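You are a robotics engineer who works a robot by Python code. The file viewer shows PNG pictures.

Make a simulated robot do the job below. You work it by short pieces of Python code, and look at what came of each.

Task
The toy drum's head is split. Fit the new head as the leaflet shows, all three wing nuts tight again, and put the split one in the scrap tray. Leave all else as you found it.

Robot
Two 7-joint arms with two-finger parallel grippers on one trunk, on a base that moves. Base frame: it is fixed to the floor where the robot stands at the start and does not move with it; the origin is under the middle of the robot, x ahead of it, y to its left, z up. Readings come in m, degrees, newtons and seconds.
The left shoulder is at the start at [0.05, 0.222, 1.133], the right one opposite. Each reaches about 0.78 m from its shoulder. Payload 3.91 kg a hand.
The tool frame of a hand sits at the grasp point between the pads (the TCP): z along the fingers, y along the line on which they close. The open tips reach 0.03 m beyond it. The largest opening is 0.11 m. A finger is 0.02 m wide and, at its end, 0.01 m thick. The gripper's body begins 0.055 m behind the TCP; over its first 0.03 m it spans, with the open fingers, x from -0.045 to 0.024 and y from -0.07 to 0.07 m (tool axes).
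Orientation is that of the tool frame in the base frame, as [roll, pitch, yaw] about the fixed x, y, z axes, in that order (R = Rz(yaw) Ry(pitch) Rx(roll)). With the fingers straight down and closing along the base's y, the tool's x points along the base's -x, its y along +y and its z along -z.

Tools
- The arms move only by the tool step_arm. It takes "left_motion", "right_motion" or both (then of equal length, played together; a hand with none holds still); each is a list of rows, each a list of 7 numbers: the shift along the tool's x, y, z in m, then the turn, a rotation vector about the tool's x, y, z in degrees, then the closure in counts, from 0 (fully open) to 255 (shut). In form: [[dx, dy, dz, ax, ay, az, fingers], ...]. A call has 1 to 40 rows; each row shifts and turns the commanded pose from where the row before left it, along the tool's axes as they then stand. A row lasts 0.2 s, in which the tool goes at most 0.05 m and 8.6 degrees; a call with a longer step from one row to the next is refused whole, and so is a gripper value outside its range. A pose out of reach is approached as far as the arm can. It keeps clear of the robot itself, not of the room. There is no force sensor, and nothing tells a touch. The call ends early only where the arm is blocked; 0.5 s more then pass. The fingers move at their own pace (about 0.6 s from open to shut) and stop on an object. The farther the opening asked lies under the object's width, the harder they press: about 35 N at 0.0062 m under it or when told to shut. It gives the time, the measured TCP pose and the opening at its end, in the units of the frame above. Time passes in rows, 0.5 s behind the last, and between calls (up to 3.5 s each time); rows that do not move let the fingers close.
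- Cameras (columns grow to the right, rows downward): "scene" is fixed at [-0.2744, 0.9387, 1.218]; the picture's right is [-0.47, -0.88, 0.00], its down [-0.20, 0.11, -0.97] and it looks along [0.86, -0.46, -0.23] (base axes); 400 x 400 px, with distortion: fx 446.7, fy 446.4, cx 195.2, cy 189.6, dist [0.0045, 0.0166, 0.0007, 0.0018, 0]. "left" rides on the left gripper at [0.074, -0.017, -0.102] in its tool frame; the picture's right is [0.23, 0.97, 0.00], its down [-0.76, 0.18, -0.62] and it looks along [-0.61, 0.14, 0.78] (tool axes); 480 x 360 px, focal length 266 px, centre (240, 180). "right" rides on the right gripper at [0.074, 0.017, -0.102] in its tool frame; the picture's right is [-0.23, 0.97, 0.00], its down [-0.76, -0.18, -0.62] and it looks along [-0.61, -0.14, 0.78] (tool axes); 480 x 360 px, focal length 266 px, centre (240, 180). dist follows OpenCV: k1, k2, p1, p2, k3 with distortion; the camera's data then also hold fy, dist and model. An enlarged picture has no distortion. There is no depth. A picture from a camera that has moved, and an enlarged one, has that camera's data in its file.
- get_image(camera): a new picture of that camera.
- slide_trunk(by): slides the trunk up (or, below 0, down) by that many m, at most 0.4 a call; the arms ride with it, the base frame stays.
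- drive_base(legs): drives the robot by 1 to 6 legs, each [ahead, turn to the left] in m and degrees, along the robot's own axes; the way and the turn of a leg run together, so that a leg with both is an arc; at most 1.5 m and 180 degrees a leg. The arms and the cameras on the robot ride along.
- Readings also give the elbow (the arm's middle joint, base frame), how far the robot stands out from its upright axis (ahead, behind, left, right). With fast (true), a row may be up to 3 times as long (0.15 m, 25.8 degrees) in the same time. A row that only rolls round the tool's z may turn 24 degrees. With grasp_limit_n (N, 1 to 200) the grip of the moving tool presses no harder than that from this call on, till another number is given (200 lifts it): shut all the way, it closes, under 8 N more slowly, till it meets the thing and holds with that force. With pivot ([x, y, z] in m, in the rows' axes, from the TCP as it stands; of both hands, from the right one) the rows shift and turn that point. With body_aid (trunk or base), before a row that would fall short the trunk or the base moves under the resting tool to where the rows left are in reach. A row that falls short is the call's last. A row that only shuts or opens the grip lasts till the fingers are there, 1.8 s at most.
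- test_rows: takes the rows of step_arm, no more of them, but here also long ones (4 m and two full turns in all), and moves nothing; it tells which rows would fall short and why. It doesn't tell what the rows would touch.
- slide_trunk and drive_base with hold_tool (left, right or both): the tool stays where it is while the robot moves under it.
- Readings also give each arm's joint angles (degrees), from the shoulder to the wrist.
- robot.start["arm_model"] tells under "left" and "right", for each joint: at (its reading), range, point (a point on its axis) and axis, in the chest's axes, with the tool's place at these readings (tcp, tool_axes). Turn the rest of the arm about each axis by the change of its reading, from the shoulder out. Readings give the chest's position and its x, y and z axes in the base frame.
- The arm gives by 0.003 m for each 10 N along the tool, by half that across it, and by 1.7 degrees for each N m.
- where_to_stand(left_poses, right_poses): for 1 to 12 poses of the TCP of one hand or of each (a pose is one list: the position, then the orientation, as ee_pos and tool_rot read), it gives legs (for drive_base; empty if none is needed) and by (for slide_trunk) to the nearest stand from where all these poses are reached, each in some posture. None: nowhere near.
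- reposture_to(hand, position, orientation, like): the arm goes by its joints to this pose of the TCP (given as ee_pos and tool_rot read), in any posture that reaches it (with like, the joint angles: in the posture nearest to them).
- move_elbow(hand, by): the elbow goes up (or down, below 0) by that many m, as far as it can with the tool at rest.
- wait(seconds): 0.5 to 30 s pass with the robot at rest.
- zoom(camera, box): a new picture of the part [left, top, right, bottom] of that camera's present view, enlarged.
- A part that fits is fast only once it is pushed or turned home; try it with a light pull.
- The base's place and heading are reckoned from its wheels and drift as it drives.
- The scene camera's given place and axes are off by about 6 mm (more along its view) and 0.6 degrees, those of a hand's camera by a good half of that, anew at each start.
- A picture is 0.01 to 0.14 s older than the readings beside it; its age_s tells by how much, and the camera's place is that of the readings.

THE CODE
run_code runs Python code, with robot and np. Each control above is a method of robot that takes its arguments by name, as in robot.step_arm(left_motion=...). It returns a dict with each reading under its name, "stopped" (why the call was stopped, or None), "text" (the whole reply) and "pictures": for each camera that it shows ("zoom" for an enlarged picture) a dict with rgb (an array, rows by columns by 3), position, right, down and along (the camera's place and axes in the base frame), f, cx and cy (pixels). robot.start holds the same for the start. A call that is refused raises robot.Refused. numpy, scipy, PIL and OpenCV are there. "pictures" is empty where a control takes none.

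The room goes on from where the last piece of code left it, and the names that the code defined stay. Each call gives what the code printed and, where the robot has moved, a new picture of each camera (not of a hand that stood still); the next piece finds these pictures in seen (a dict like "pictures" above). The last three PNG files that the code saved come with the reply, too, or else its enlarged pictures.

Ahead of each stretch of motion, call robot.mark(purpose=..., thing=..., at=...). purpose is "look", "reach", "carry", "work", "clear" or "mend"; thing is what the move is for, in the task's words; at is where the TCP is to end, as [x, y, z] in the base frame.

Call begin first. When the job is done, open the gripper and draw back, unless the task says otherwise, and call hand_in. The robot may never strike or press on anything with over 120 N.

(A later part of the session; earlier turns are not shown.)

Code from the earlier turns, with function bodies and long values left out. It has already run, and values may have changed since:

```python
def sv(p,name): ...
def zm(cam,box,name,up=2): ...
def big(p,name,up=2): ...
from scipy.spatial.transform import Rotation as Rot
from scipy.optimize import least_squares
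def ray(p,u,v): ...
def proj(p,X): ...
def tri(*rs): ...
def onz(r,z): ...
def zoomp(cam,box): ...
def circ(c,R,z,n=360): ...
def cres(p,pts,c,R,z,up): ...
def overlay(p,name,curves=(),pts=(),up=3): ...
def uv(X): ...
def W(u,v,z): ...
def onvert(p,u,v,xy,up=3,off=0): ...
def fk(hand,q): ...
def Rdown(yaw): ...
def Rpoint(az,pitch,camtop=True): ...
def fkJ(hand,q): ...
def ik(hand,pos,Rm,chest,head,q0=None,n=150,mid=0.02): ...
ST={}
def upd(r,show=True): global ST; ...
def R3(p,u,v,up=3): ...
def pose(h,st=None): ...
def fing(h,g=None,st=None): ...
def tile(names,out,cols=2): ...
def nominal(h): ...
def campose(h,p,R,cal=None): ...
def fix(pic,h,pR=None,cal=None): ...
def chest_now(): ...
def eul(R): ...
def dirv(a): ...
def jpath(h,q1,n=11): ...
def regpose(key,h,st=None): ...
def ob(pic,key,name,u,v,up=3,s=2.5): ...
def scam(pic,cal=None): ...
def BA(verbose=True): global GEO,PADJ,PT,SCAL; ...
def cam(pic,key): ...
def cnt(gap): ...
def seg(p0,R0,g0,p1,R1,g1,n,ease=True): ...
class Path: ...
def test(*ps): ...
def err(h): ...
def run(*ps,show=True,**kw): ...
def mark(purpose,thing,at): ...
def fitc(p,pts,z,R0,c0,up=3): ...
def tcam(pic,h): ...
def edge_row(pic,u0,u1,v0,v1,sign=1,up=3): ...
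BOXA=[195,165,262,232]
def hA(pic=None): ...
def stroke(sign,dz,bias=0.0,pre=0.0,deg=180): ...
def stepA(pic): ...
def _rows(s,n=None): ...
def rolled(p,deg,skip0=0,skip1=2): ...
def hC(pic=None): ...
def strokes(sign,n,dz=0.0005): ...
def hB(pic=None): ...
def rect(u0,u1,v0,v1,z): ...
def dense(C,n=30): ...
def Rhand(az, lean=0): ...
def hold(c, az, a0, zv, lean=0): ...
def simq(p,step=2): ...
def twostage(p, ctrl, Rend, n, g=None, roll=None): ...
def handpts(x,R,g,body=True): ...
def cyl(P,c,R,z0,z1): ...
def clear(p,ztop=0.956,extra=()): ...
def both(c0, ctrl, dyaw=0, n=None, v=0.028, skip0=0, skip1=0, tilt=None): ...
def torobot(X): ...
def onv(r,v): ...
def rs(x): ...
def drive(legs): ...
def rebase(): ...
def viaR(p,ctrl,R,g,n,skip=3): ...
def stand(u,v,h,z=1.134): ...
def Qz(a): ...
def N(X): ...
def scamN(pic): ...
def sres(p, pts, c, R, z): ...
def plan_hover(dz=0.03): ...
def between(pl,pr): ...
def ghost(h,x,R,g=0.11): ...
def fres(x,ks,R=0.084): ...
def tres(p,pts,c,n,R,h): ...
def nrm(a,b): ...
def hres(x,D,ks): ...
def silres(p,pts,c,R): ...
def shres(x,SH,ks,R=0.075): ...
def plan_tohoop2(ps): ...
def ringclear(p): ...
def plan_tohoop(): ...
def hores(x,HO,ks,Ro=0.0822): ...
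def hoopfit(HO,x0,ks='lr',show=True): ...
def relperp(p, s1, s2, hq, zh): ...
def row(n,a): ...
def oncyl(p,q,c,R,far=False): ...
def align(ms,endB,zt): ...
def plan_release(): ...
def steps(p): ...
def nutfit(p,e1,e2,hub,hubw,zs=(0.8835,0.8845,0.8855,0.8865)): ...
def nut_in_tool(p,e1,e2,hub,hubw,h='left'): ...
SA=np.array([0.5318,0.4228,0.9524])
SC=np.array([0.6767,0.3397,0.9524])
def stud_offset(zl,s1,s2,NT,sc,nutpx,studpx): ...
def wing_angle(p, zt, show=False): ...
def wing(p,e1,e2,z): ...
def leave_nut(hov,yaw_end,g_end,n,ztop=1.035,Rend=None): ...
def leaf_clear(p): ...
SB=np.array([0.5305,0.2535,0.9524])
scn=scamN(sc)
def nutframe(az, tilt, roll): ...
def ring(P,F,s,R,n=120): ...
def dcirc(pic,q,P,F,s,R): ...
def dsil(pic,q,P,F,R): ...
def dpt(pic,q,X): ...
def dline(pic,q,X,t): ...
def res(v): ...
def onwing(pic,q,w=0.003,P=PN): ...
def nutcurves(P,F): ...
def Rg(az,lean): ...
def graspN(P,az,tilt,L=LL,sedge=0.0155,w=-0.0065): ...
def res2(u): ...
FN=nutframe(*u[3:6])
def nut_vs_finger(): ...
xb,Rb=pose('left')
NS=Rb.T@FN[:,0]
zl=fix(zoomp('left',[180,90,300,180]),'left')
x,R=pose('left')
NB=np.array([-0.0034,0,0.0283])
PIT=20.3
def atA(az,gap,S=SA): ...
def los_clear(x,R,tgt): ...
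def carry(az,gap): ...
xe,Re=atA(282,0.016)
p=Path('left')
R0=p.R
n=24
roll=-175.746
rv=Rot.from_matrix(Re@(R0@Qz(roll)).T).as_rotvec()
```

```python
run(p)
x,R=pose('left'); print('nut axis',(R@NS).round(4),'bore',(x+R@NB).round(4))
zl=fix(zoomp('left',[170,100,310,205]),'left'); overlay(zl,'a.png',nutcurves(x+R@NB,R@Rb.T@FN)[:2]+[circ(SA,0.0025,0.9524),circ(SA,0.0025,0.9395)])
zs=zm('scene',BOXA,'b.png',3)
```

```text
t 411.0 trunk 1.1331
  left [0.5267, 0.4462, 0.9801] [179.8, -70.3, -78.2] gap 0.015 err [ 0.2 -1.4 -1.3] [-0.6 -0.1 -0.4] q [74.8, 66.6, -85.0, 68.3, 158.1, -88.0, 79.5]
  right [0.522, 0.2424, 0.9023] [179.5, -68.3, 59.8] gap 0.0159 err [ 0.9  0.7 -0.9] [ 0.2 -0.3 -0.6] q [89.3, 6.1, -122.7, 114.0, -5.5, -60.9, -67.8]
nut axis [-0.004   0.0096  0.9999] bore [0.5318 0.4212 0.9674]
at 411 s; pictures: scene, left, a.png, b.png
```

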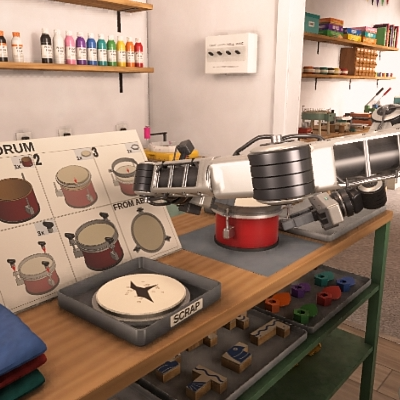

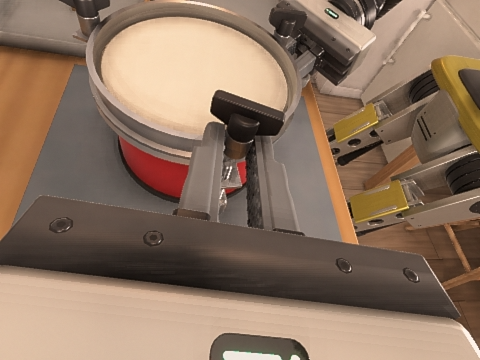

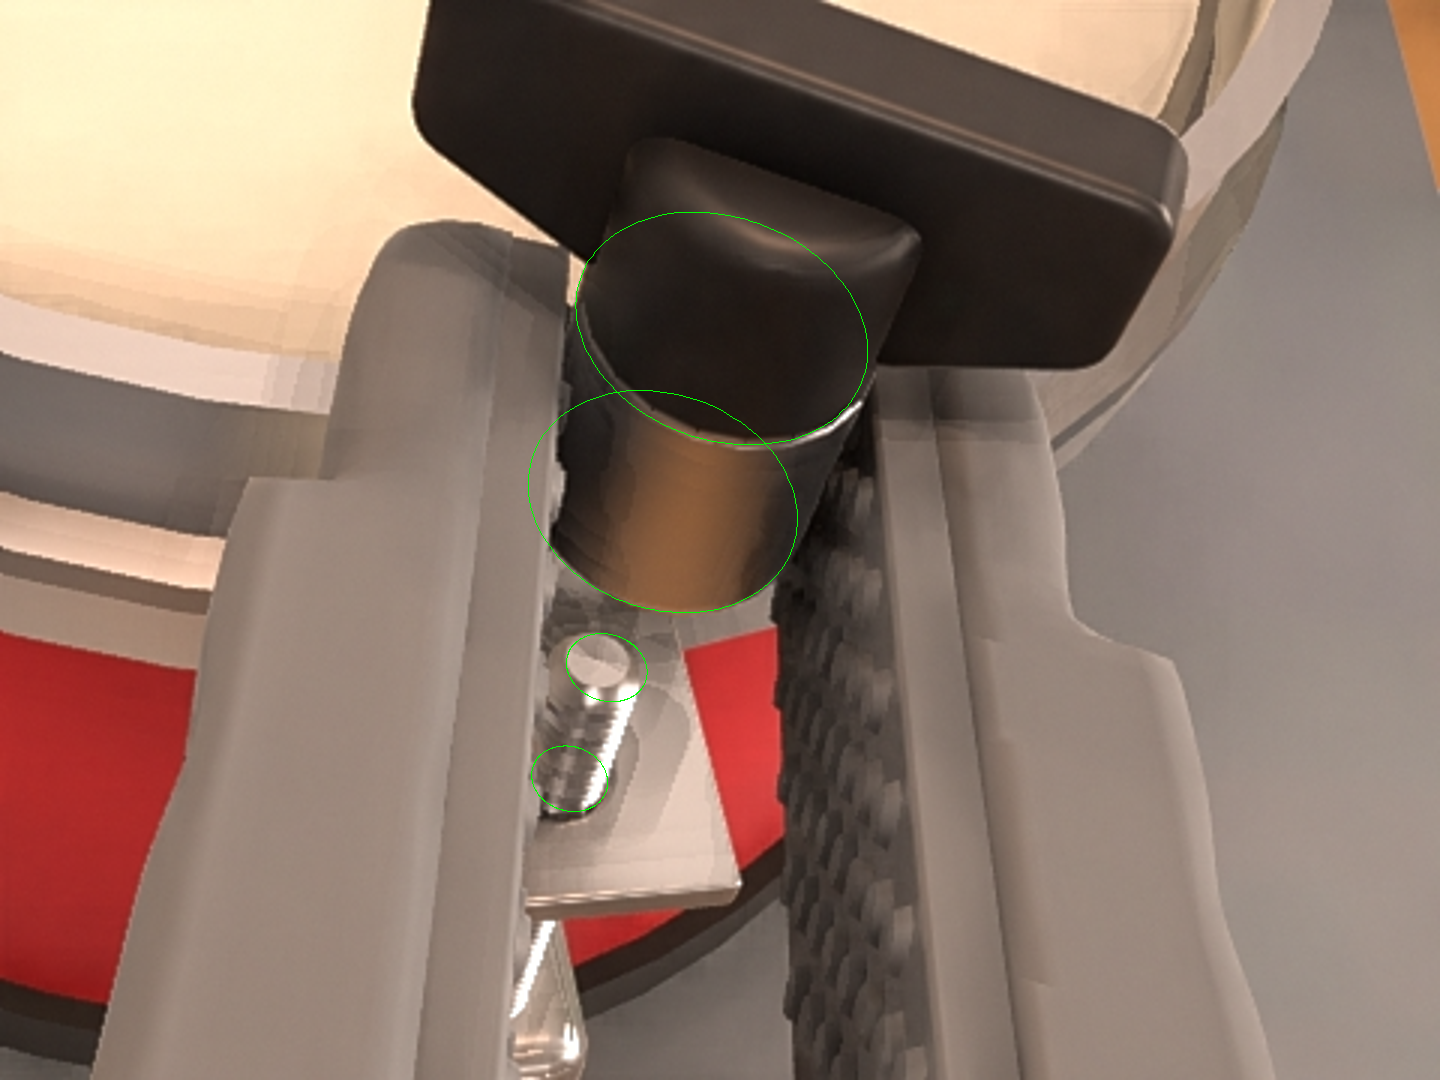

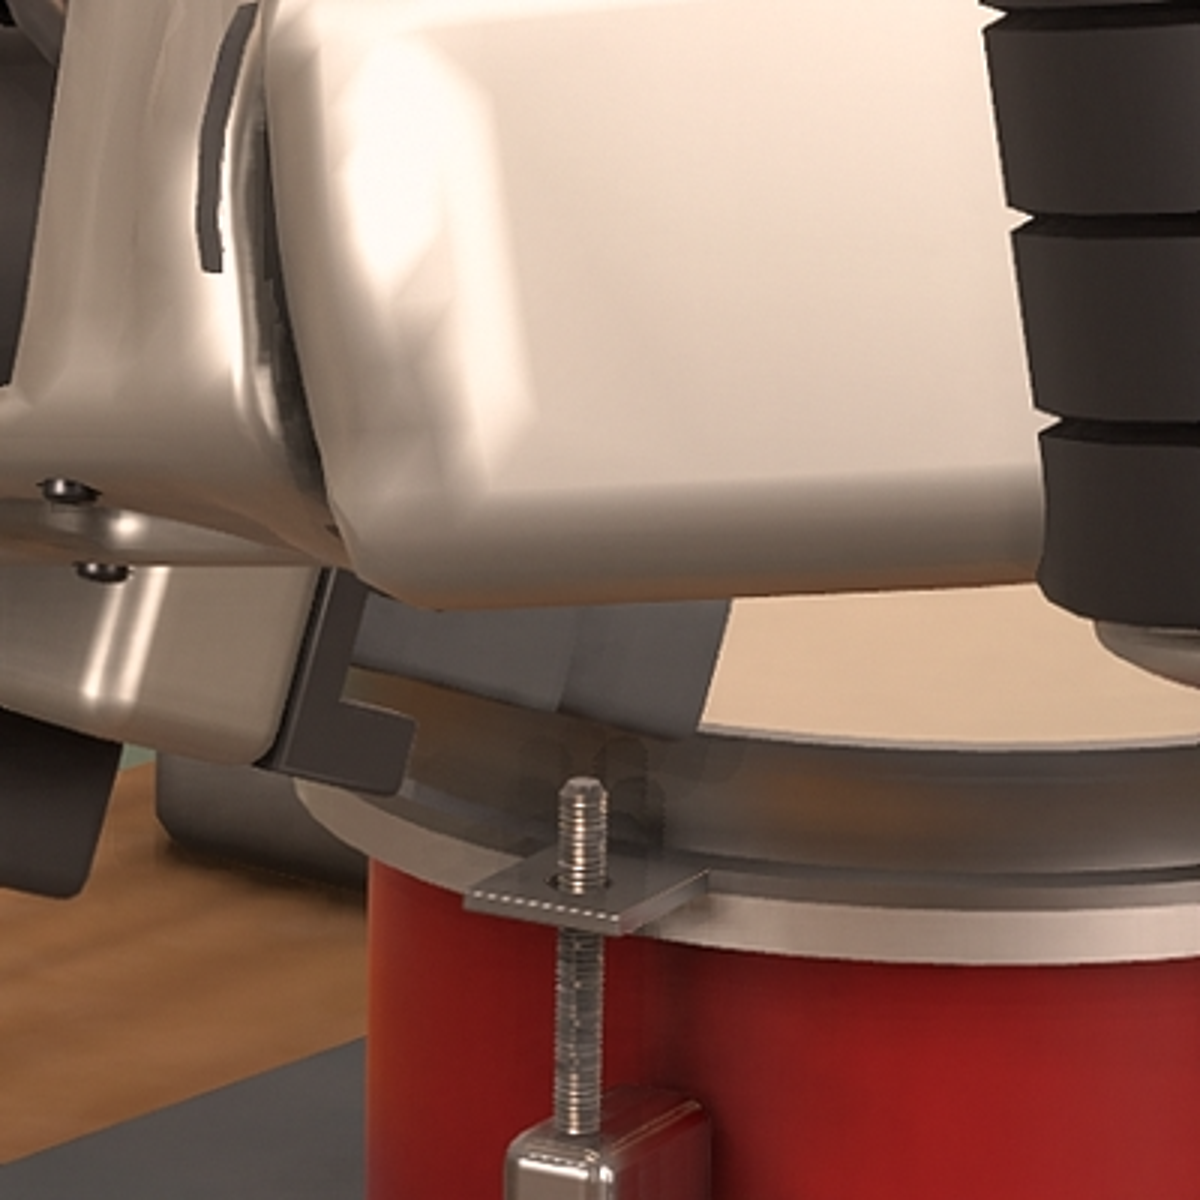

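```python
zl=fix(zoomp('left',[200,135,280,195]),'left'); big(zl,'a.png',3)
zs=scamN(zoomp('scene',BOXA))
x,R=pose('left')
S1=onz(R3(fix(zoomp('left',[170,100,310,205]),'left'),598,661),0.9524); print('stud by left cam',S1.round(4),'bore',(x+R@NB).round(4))
# scene offset such that the stud falls on its pixel
o,d=R3(zs,582,783); off=o+d*((S1-o)@d)-S1; print('scene off',off.round(4))
g=ST['left_finger_gap']; cur=[]
for t in (0,0.0105):
    for s in (1,-1):
        cur.append(np.array([x+off+R@np.array([a,s*(g/2+t),b]) for a,b in [(0.01,-0.03),(0.01,0.03),(-0.01,0.03),(-0.01,-0.03)]]))
print('y axis',R[:,1])
overlay(zs,'b.png',[cur[0],cur[2]] if R[0,1]<0 else [cur[1],cur[3]],[S1+off,x+R@NB+off])
```

```text
stud by left cam [0.5325 0.4226 0.9524] bore [0.5318 0.4212 0.9674]
scene off [-0.0005 -0.0007 -0.0003]
y axis [-0.9795 -0.2013  0.0012]
at 411 s; pictures: a.png, b.png
```

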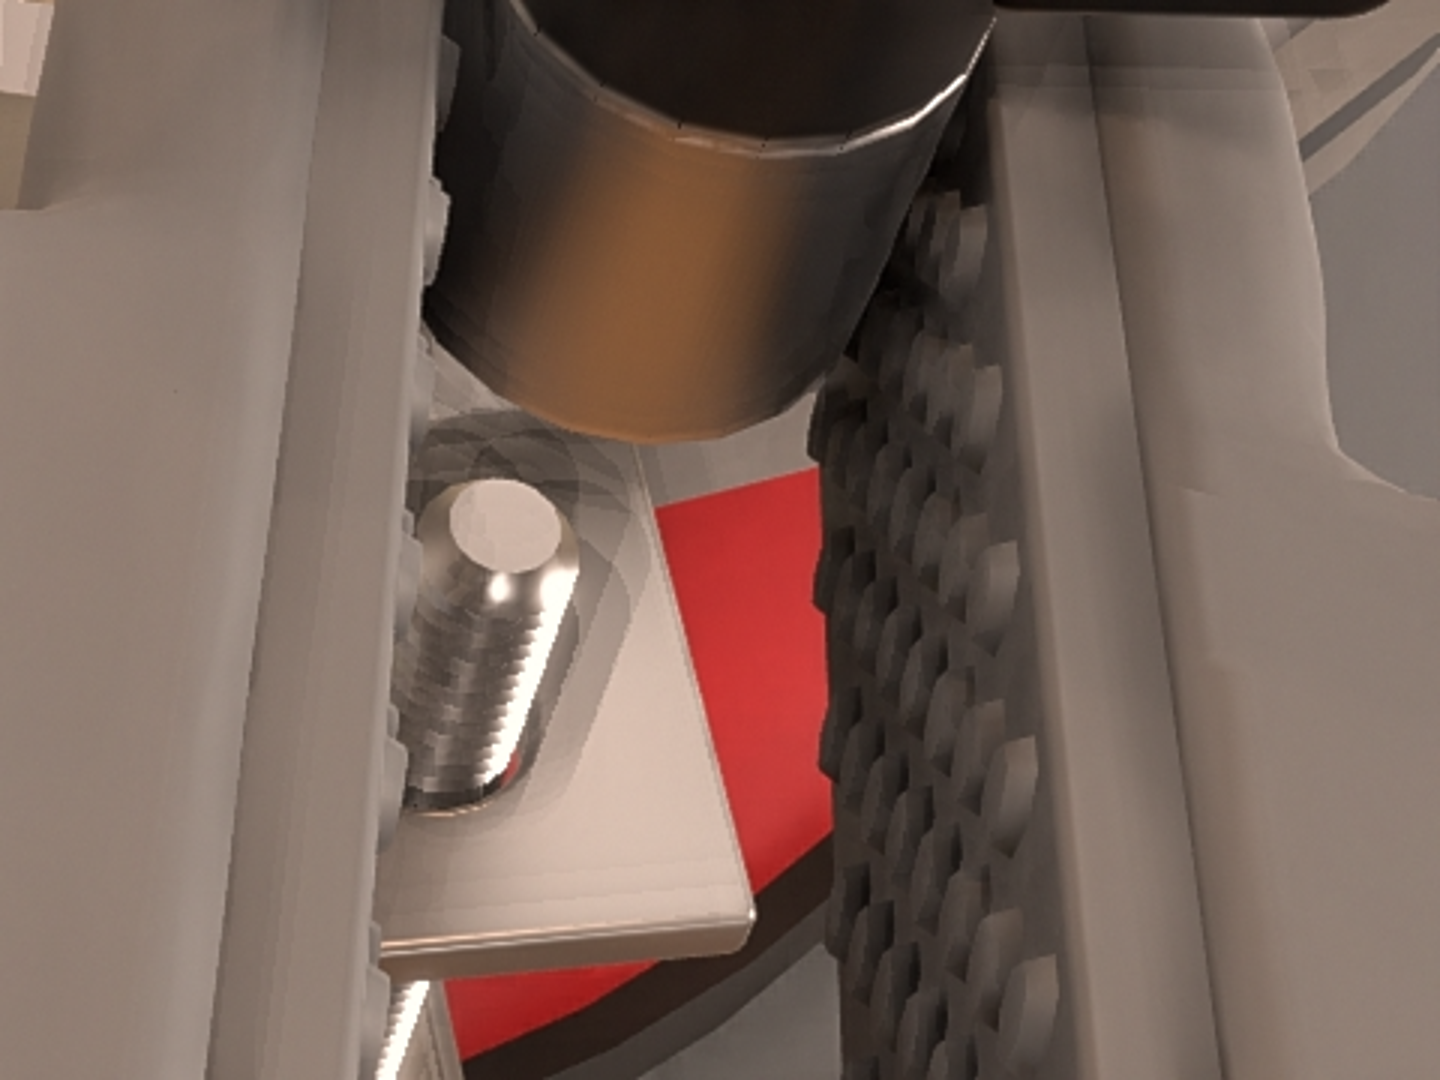

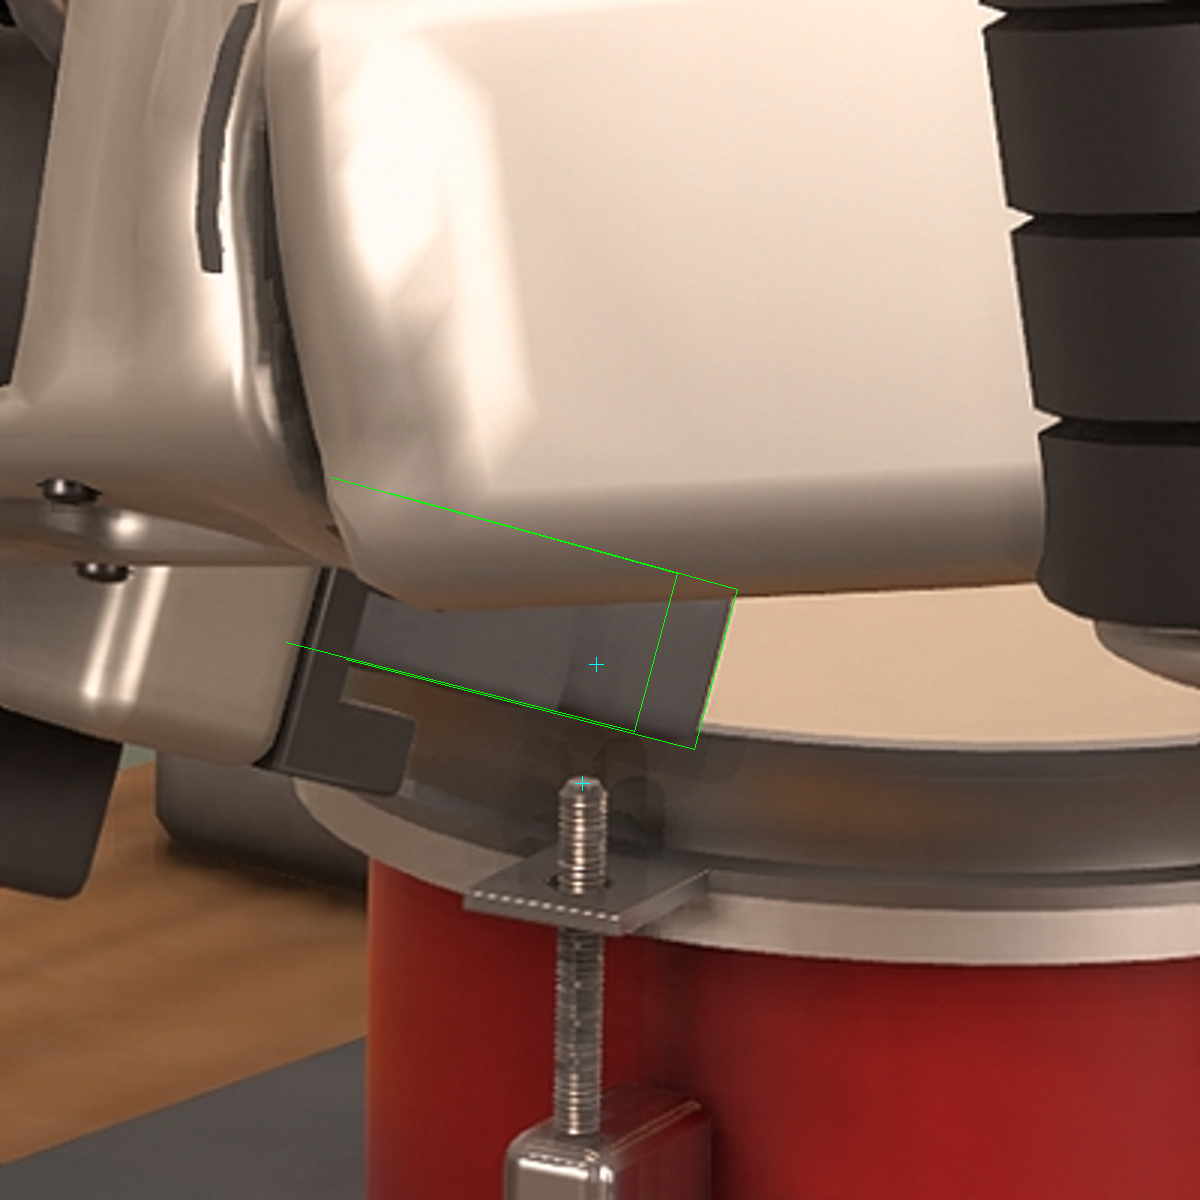

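```python
def lookA(sp=None):
    x,R=pose('left'); B=x+R@NB; print('bore',B.round(4),'off to stud mm',(1000*(B-S1)).round(1))
    zl=fix(zoomp('left',[200,135,280,195]),'left'); overlay(zl,'a.png',[ring(B,R@Rb.T@FN,0,0.0078),circ(S1,0.003,0.9395),circ(B,0.003,0.9395),circ(S1,0.002,0.9524)])
    zs=scamN(zoomp('scene',BOXA)); g=ST['left_finger_gap']
    overlay(zs,'b.png',[np.array([x+off+R@np.array([a,(g/2+0.0105),b]) for a,b in [(0.01,-0.03),(0.01,0.03),(-0.01,0.03),(-0.01,-0.03)]])],[S1+off,B+off]); return zl,zs
p=Path('left').by([0.0007,0.0014,-0.005],n=2).by([0,0,-0.007],n=2); run(p); zl,zs=lookA()
```

```text
t 412.1 trunk 1.1335
  left [0.5276, 0.4478, 0.9671] [180.0, -70.2, -78.2] gap 0.015 err [ 0.4 -1.2 -2.3] [-0.5 -0.1 -0.2] q [67.7, 65.4, -76.6, 66.9, 154.5, -88.9, 79.8]
  right [0.522, 0.2424, 0.9023] [179.5, -68.3, 59.8] gap 0.0159 err [ 0.9  0.7 -0.9] [ 0.2 -0.3 -0.6] q [89.2, 6.1, -122.8, 114.0, -5.5, -60.9, -67.7]
bore [0.5328 0.4229 0.9543] off to stud mm [0.4 0.3 1.9]
at 412 s; pictures: scene, left, a.png, b.png
```

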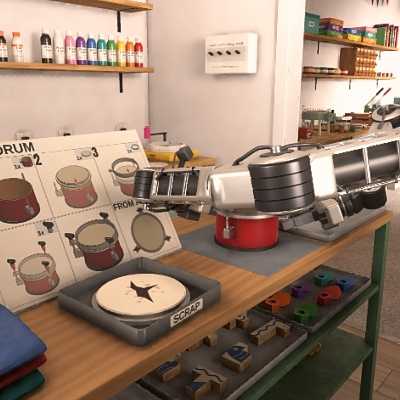

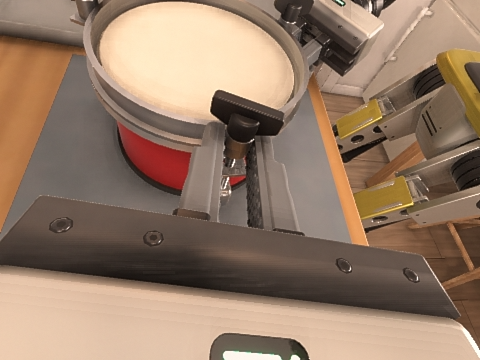

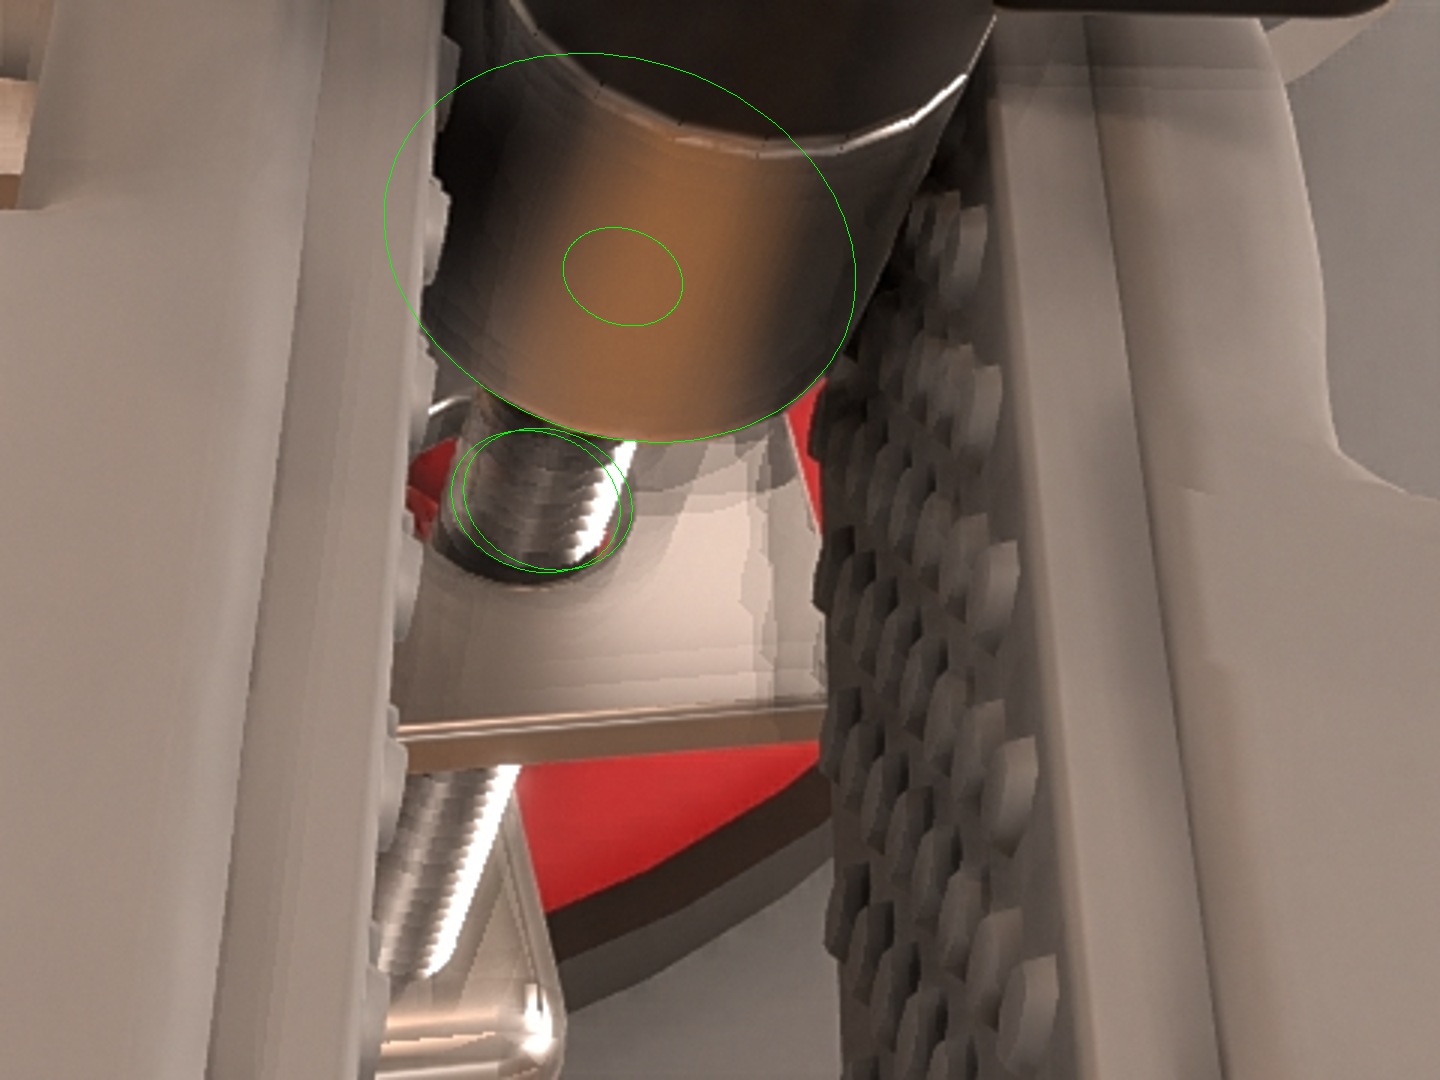

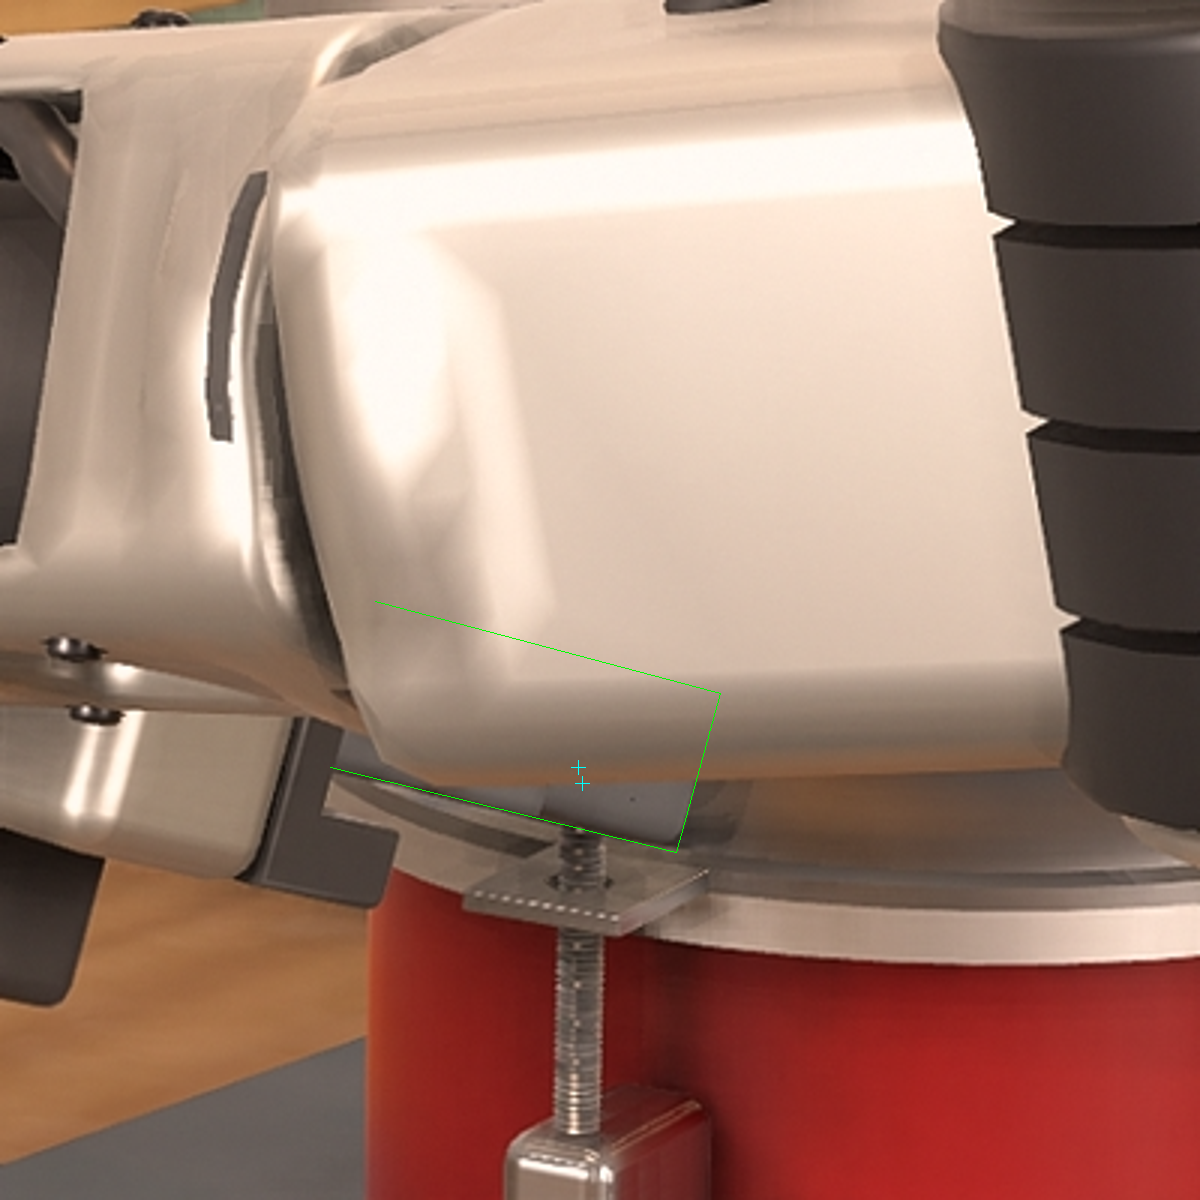

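```python
p=Path('left').by([0,0,-0.0075],n=4); run(p); zl,zs=lookA()
```

```text
t 413.2 trunk 1.1336
  left [0.5261, 0.4487, 0.9637] [-179.2, -70.5, -78.9] gap 0.015 err [-1.1 -0.3  1.8] [-0.7 -0.4 -0.1] q [67.0, 65.2, -76.5, 66.4, 154.7, -88.9, 78.8]
  right [0.522, 0.2424, 0.9023] [179.5, -68.3, 59.8] gap 0.0159 err [ 0.9  0.7 -0.9] [ 0.2 -0.3 -0.6] q [89.2, 6.1, -122.8, 113.9, -5.5, -60.8, -67.7]
bore [0.5314 0.4237 0.951 ] off to stud mm [-1.   1.1 -1.4]
at 413 s; pictures: scene, left, a.png, b.png
```

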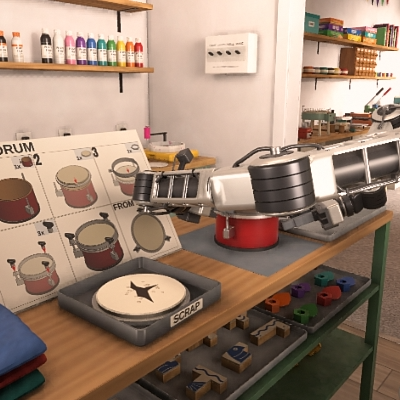

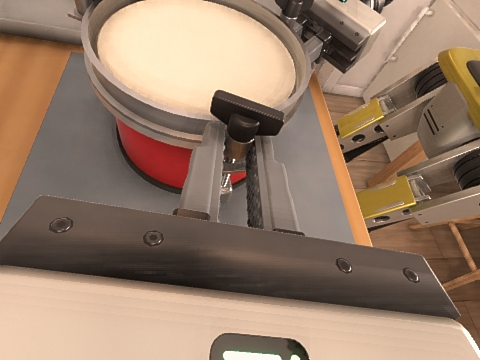

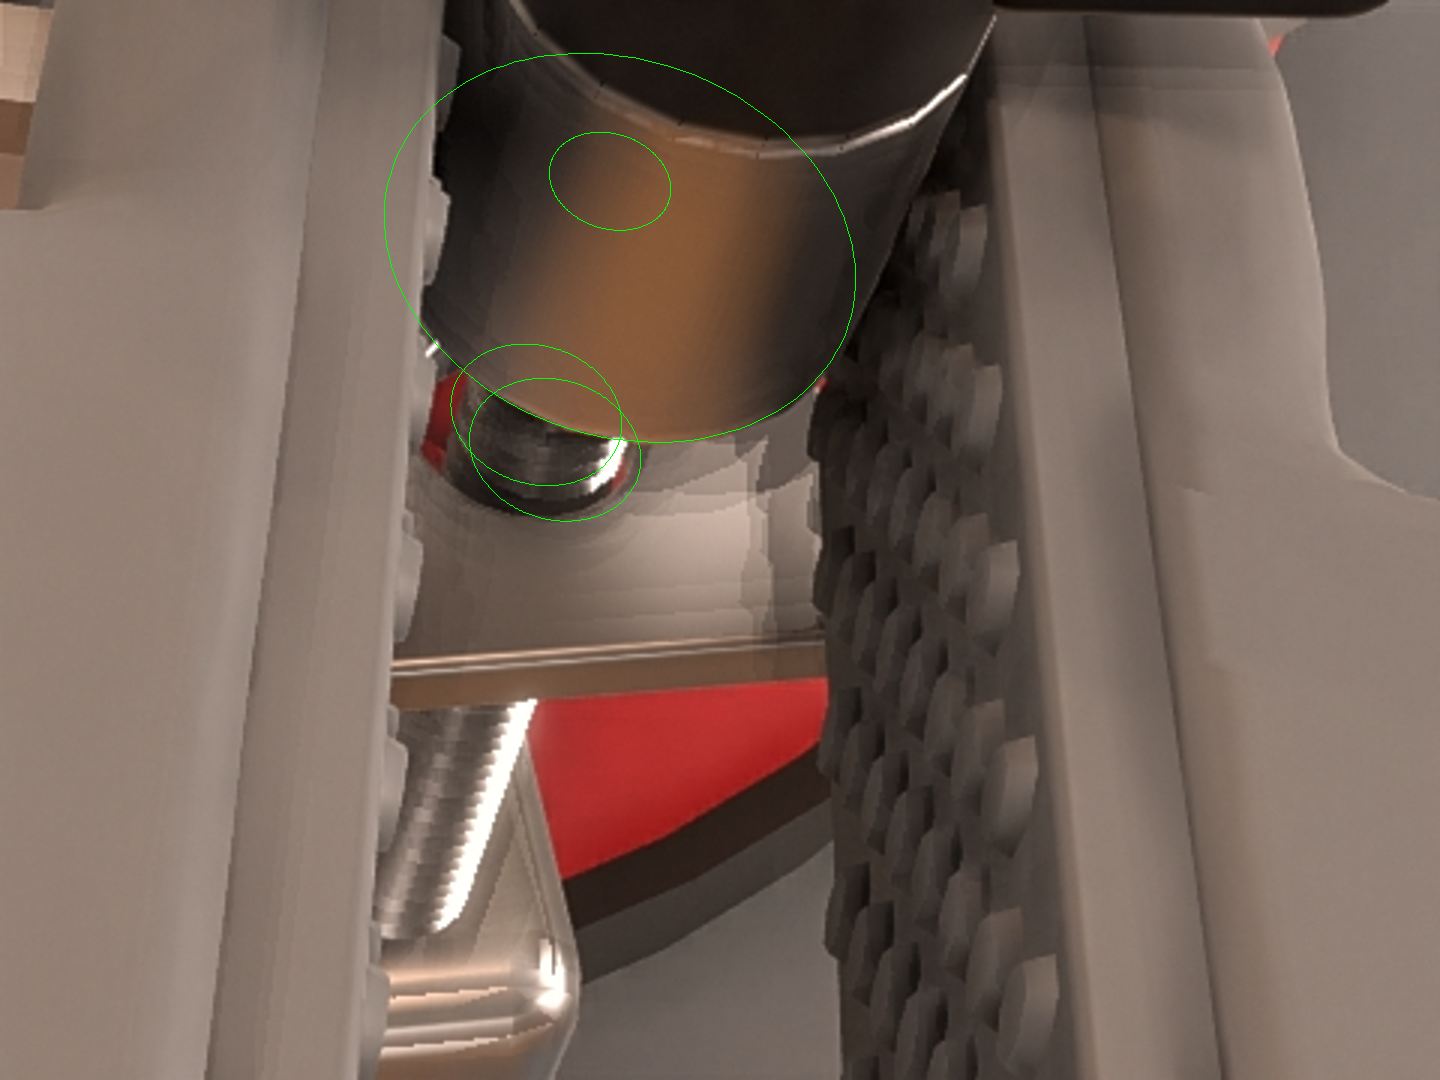

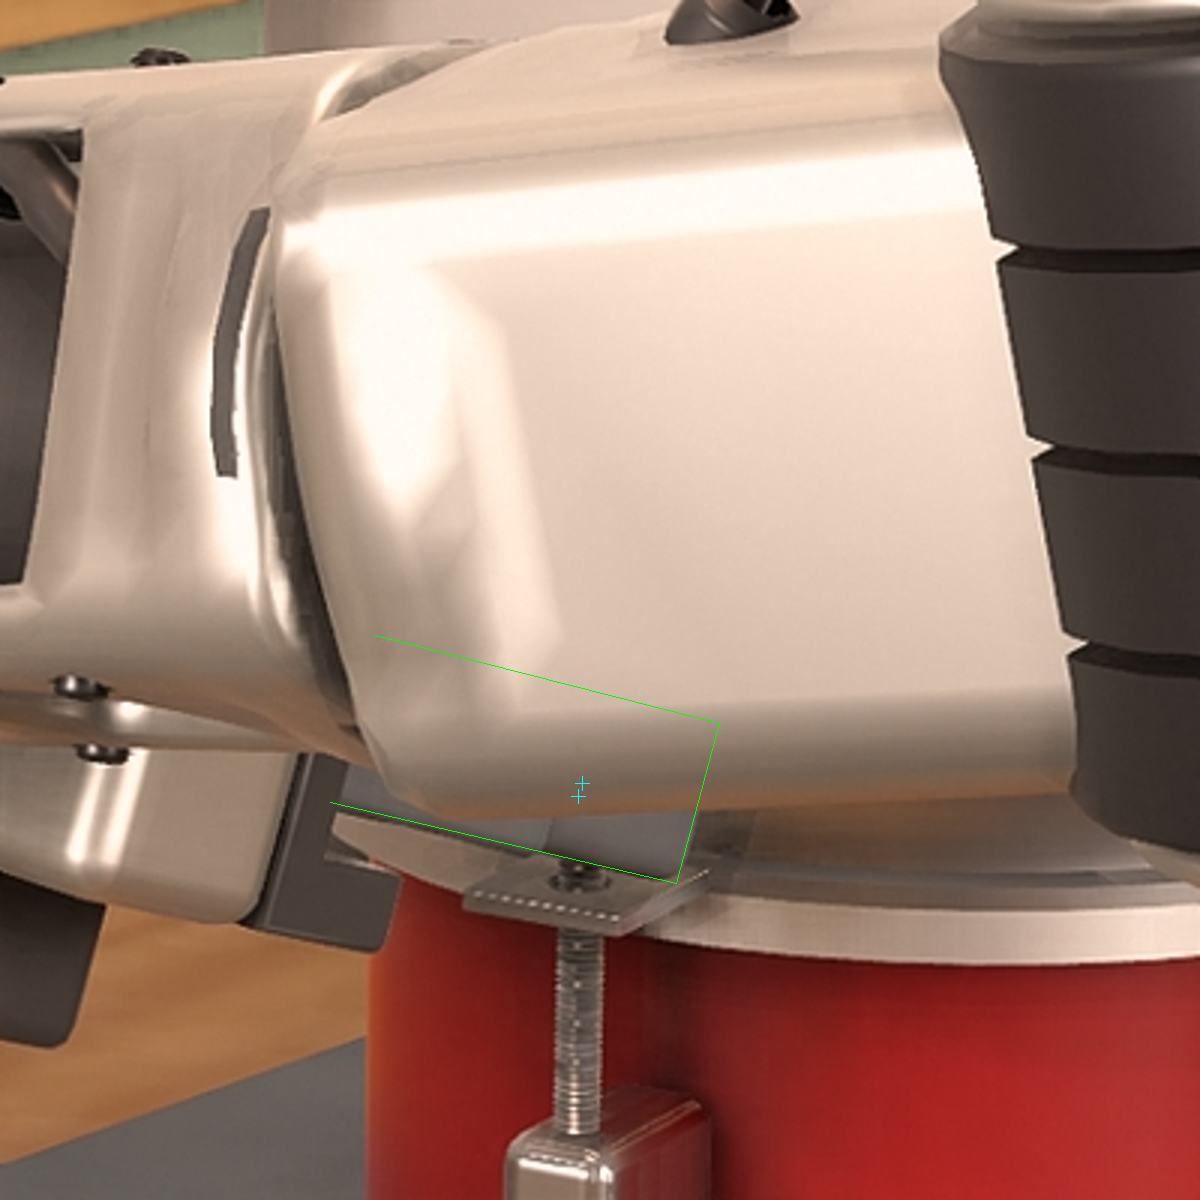

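```python
zl=fix(zoomp('left',[205,145,265,190]),'left'); x,R=pose('left'); B=x+R@NB; ax=R@NS; print('axis',ax.round(4))
def sil(pic,P,a,Rr,s0,s1):
    n=np.cross(a,P-pic['position']); n/=np.linalg.norm(n); return [np.array([P+s0*a+k*Rr*n,P+s1*a+k*Rr*n]) for k in (1,-1)]
overlay(zl,'a.png',sil(zl,B,np.array([0,0,1.]),0.003,0,-0.045)+[ring(B,R@Rb.T@FN,0,0.0078),circ(B,0.003,0.9395)])
big(zl,'b.png',3)
```

```text
axis [-0.0105  0.0118  0.9999]
at 413 s; pictures: a.png, b.png
```

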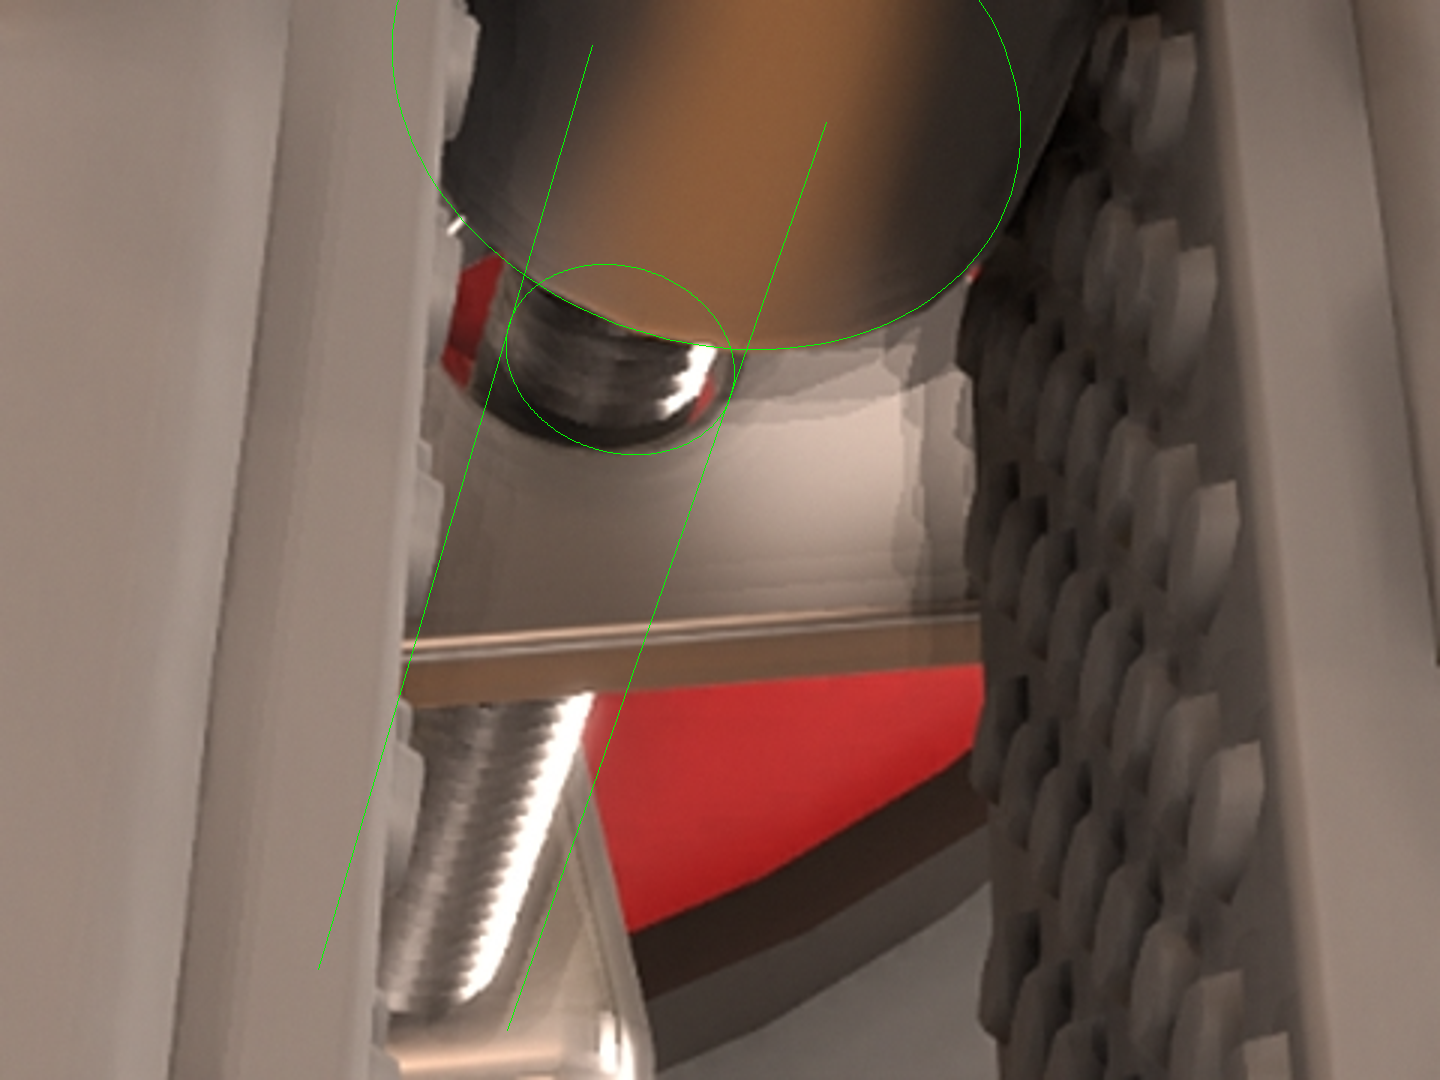

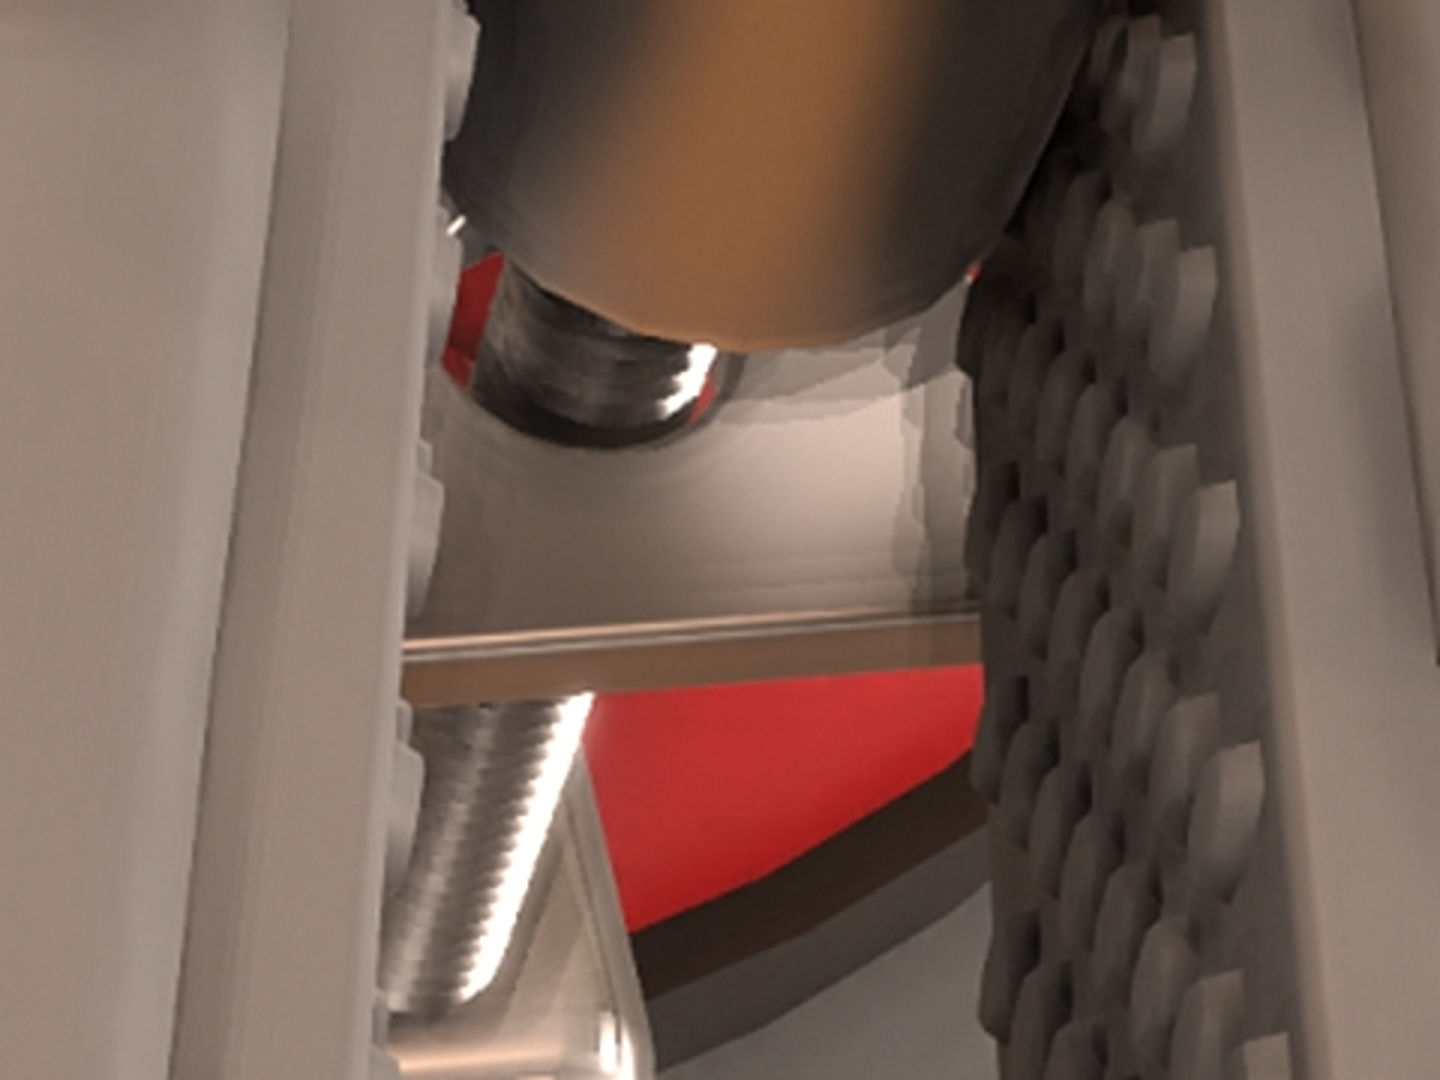

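```python
p=Path('left').by(0.0012*dirv(12)+0.0003*dirv(282),n=2); run(p); zl,zs=lookA()
zl=fix(zoomp('left',[205,145,265,190]),'left'); x,R=pose('left'); B=x+R@NB
overlay(zl,'a.png',sil(zl,B,np.array([0,0,1.]),0.003,0,-0.045)+[ring(B,R@Rb.T@FN,0,0.0078),circ(B,0.003,0.9395)])
```

```text
t 413.7 trunk 1.1335
  left [0.5262, 0.4487, 0.9637] [-179.3, -70.8, -79.0] gap 0.015 err [-2.3 -0.3  1.8] [-1.  -0.5 -0.3] q [67.0, 65.0, -76.5, 66.2, 154.8, -89.0, 78.8]
  right [0.522, 0.2424, 0.9023] [179.5, -68.3, 59.8] gap 0.0159 err [ 0.9  0.7 -0.9] [ 0.2 -0.3 -0.6] q [89.2, 6.1, -122.8, 113.9, -5.5, -60.8, -67.7]
bore [0.5314 0.4236 0.9512] off to stud mm [-1.   1.  -1.2]
at 414 s; pictures: scene, b.png, a.png
```

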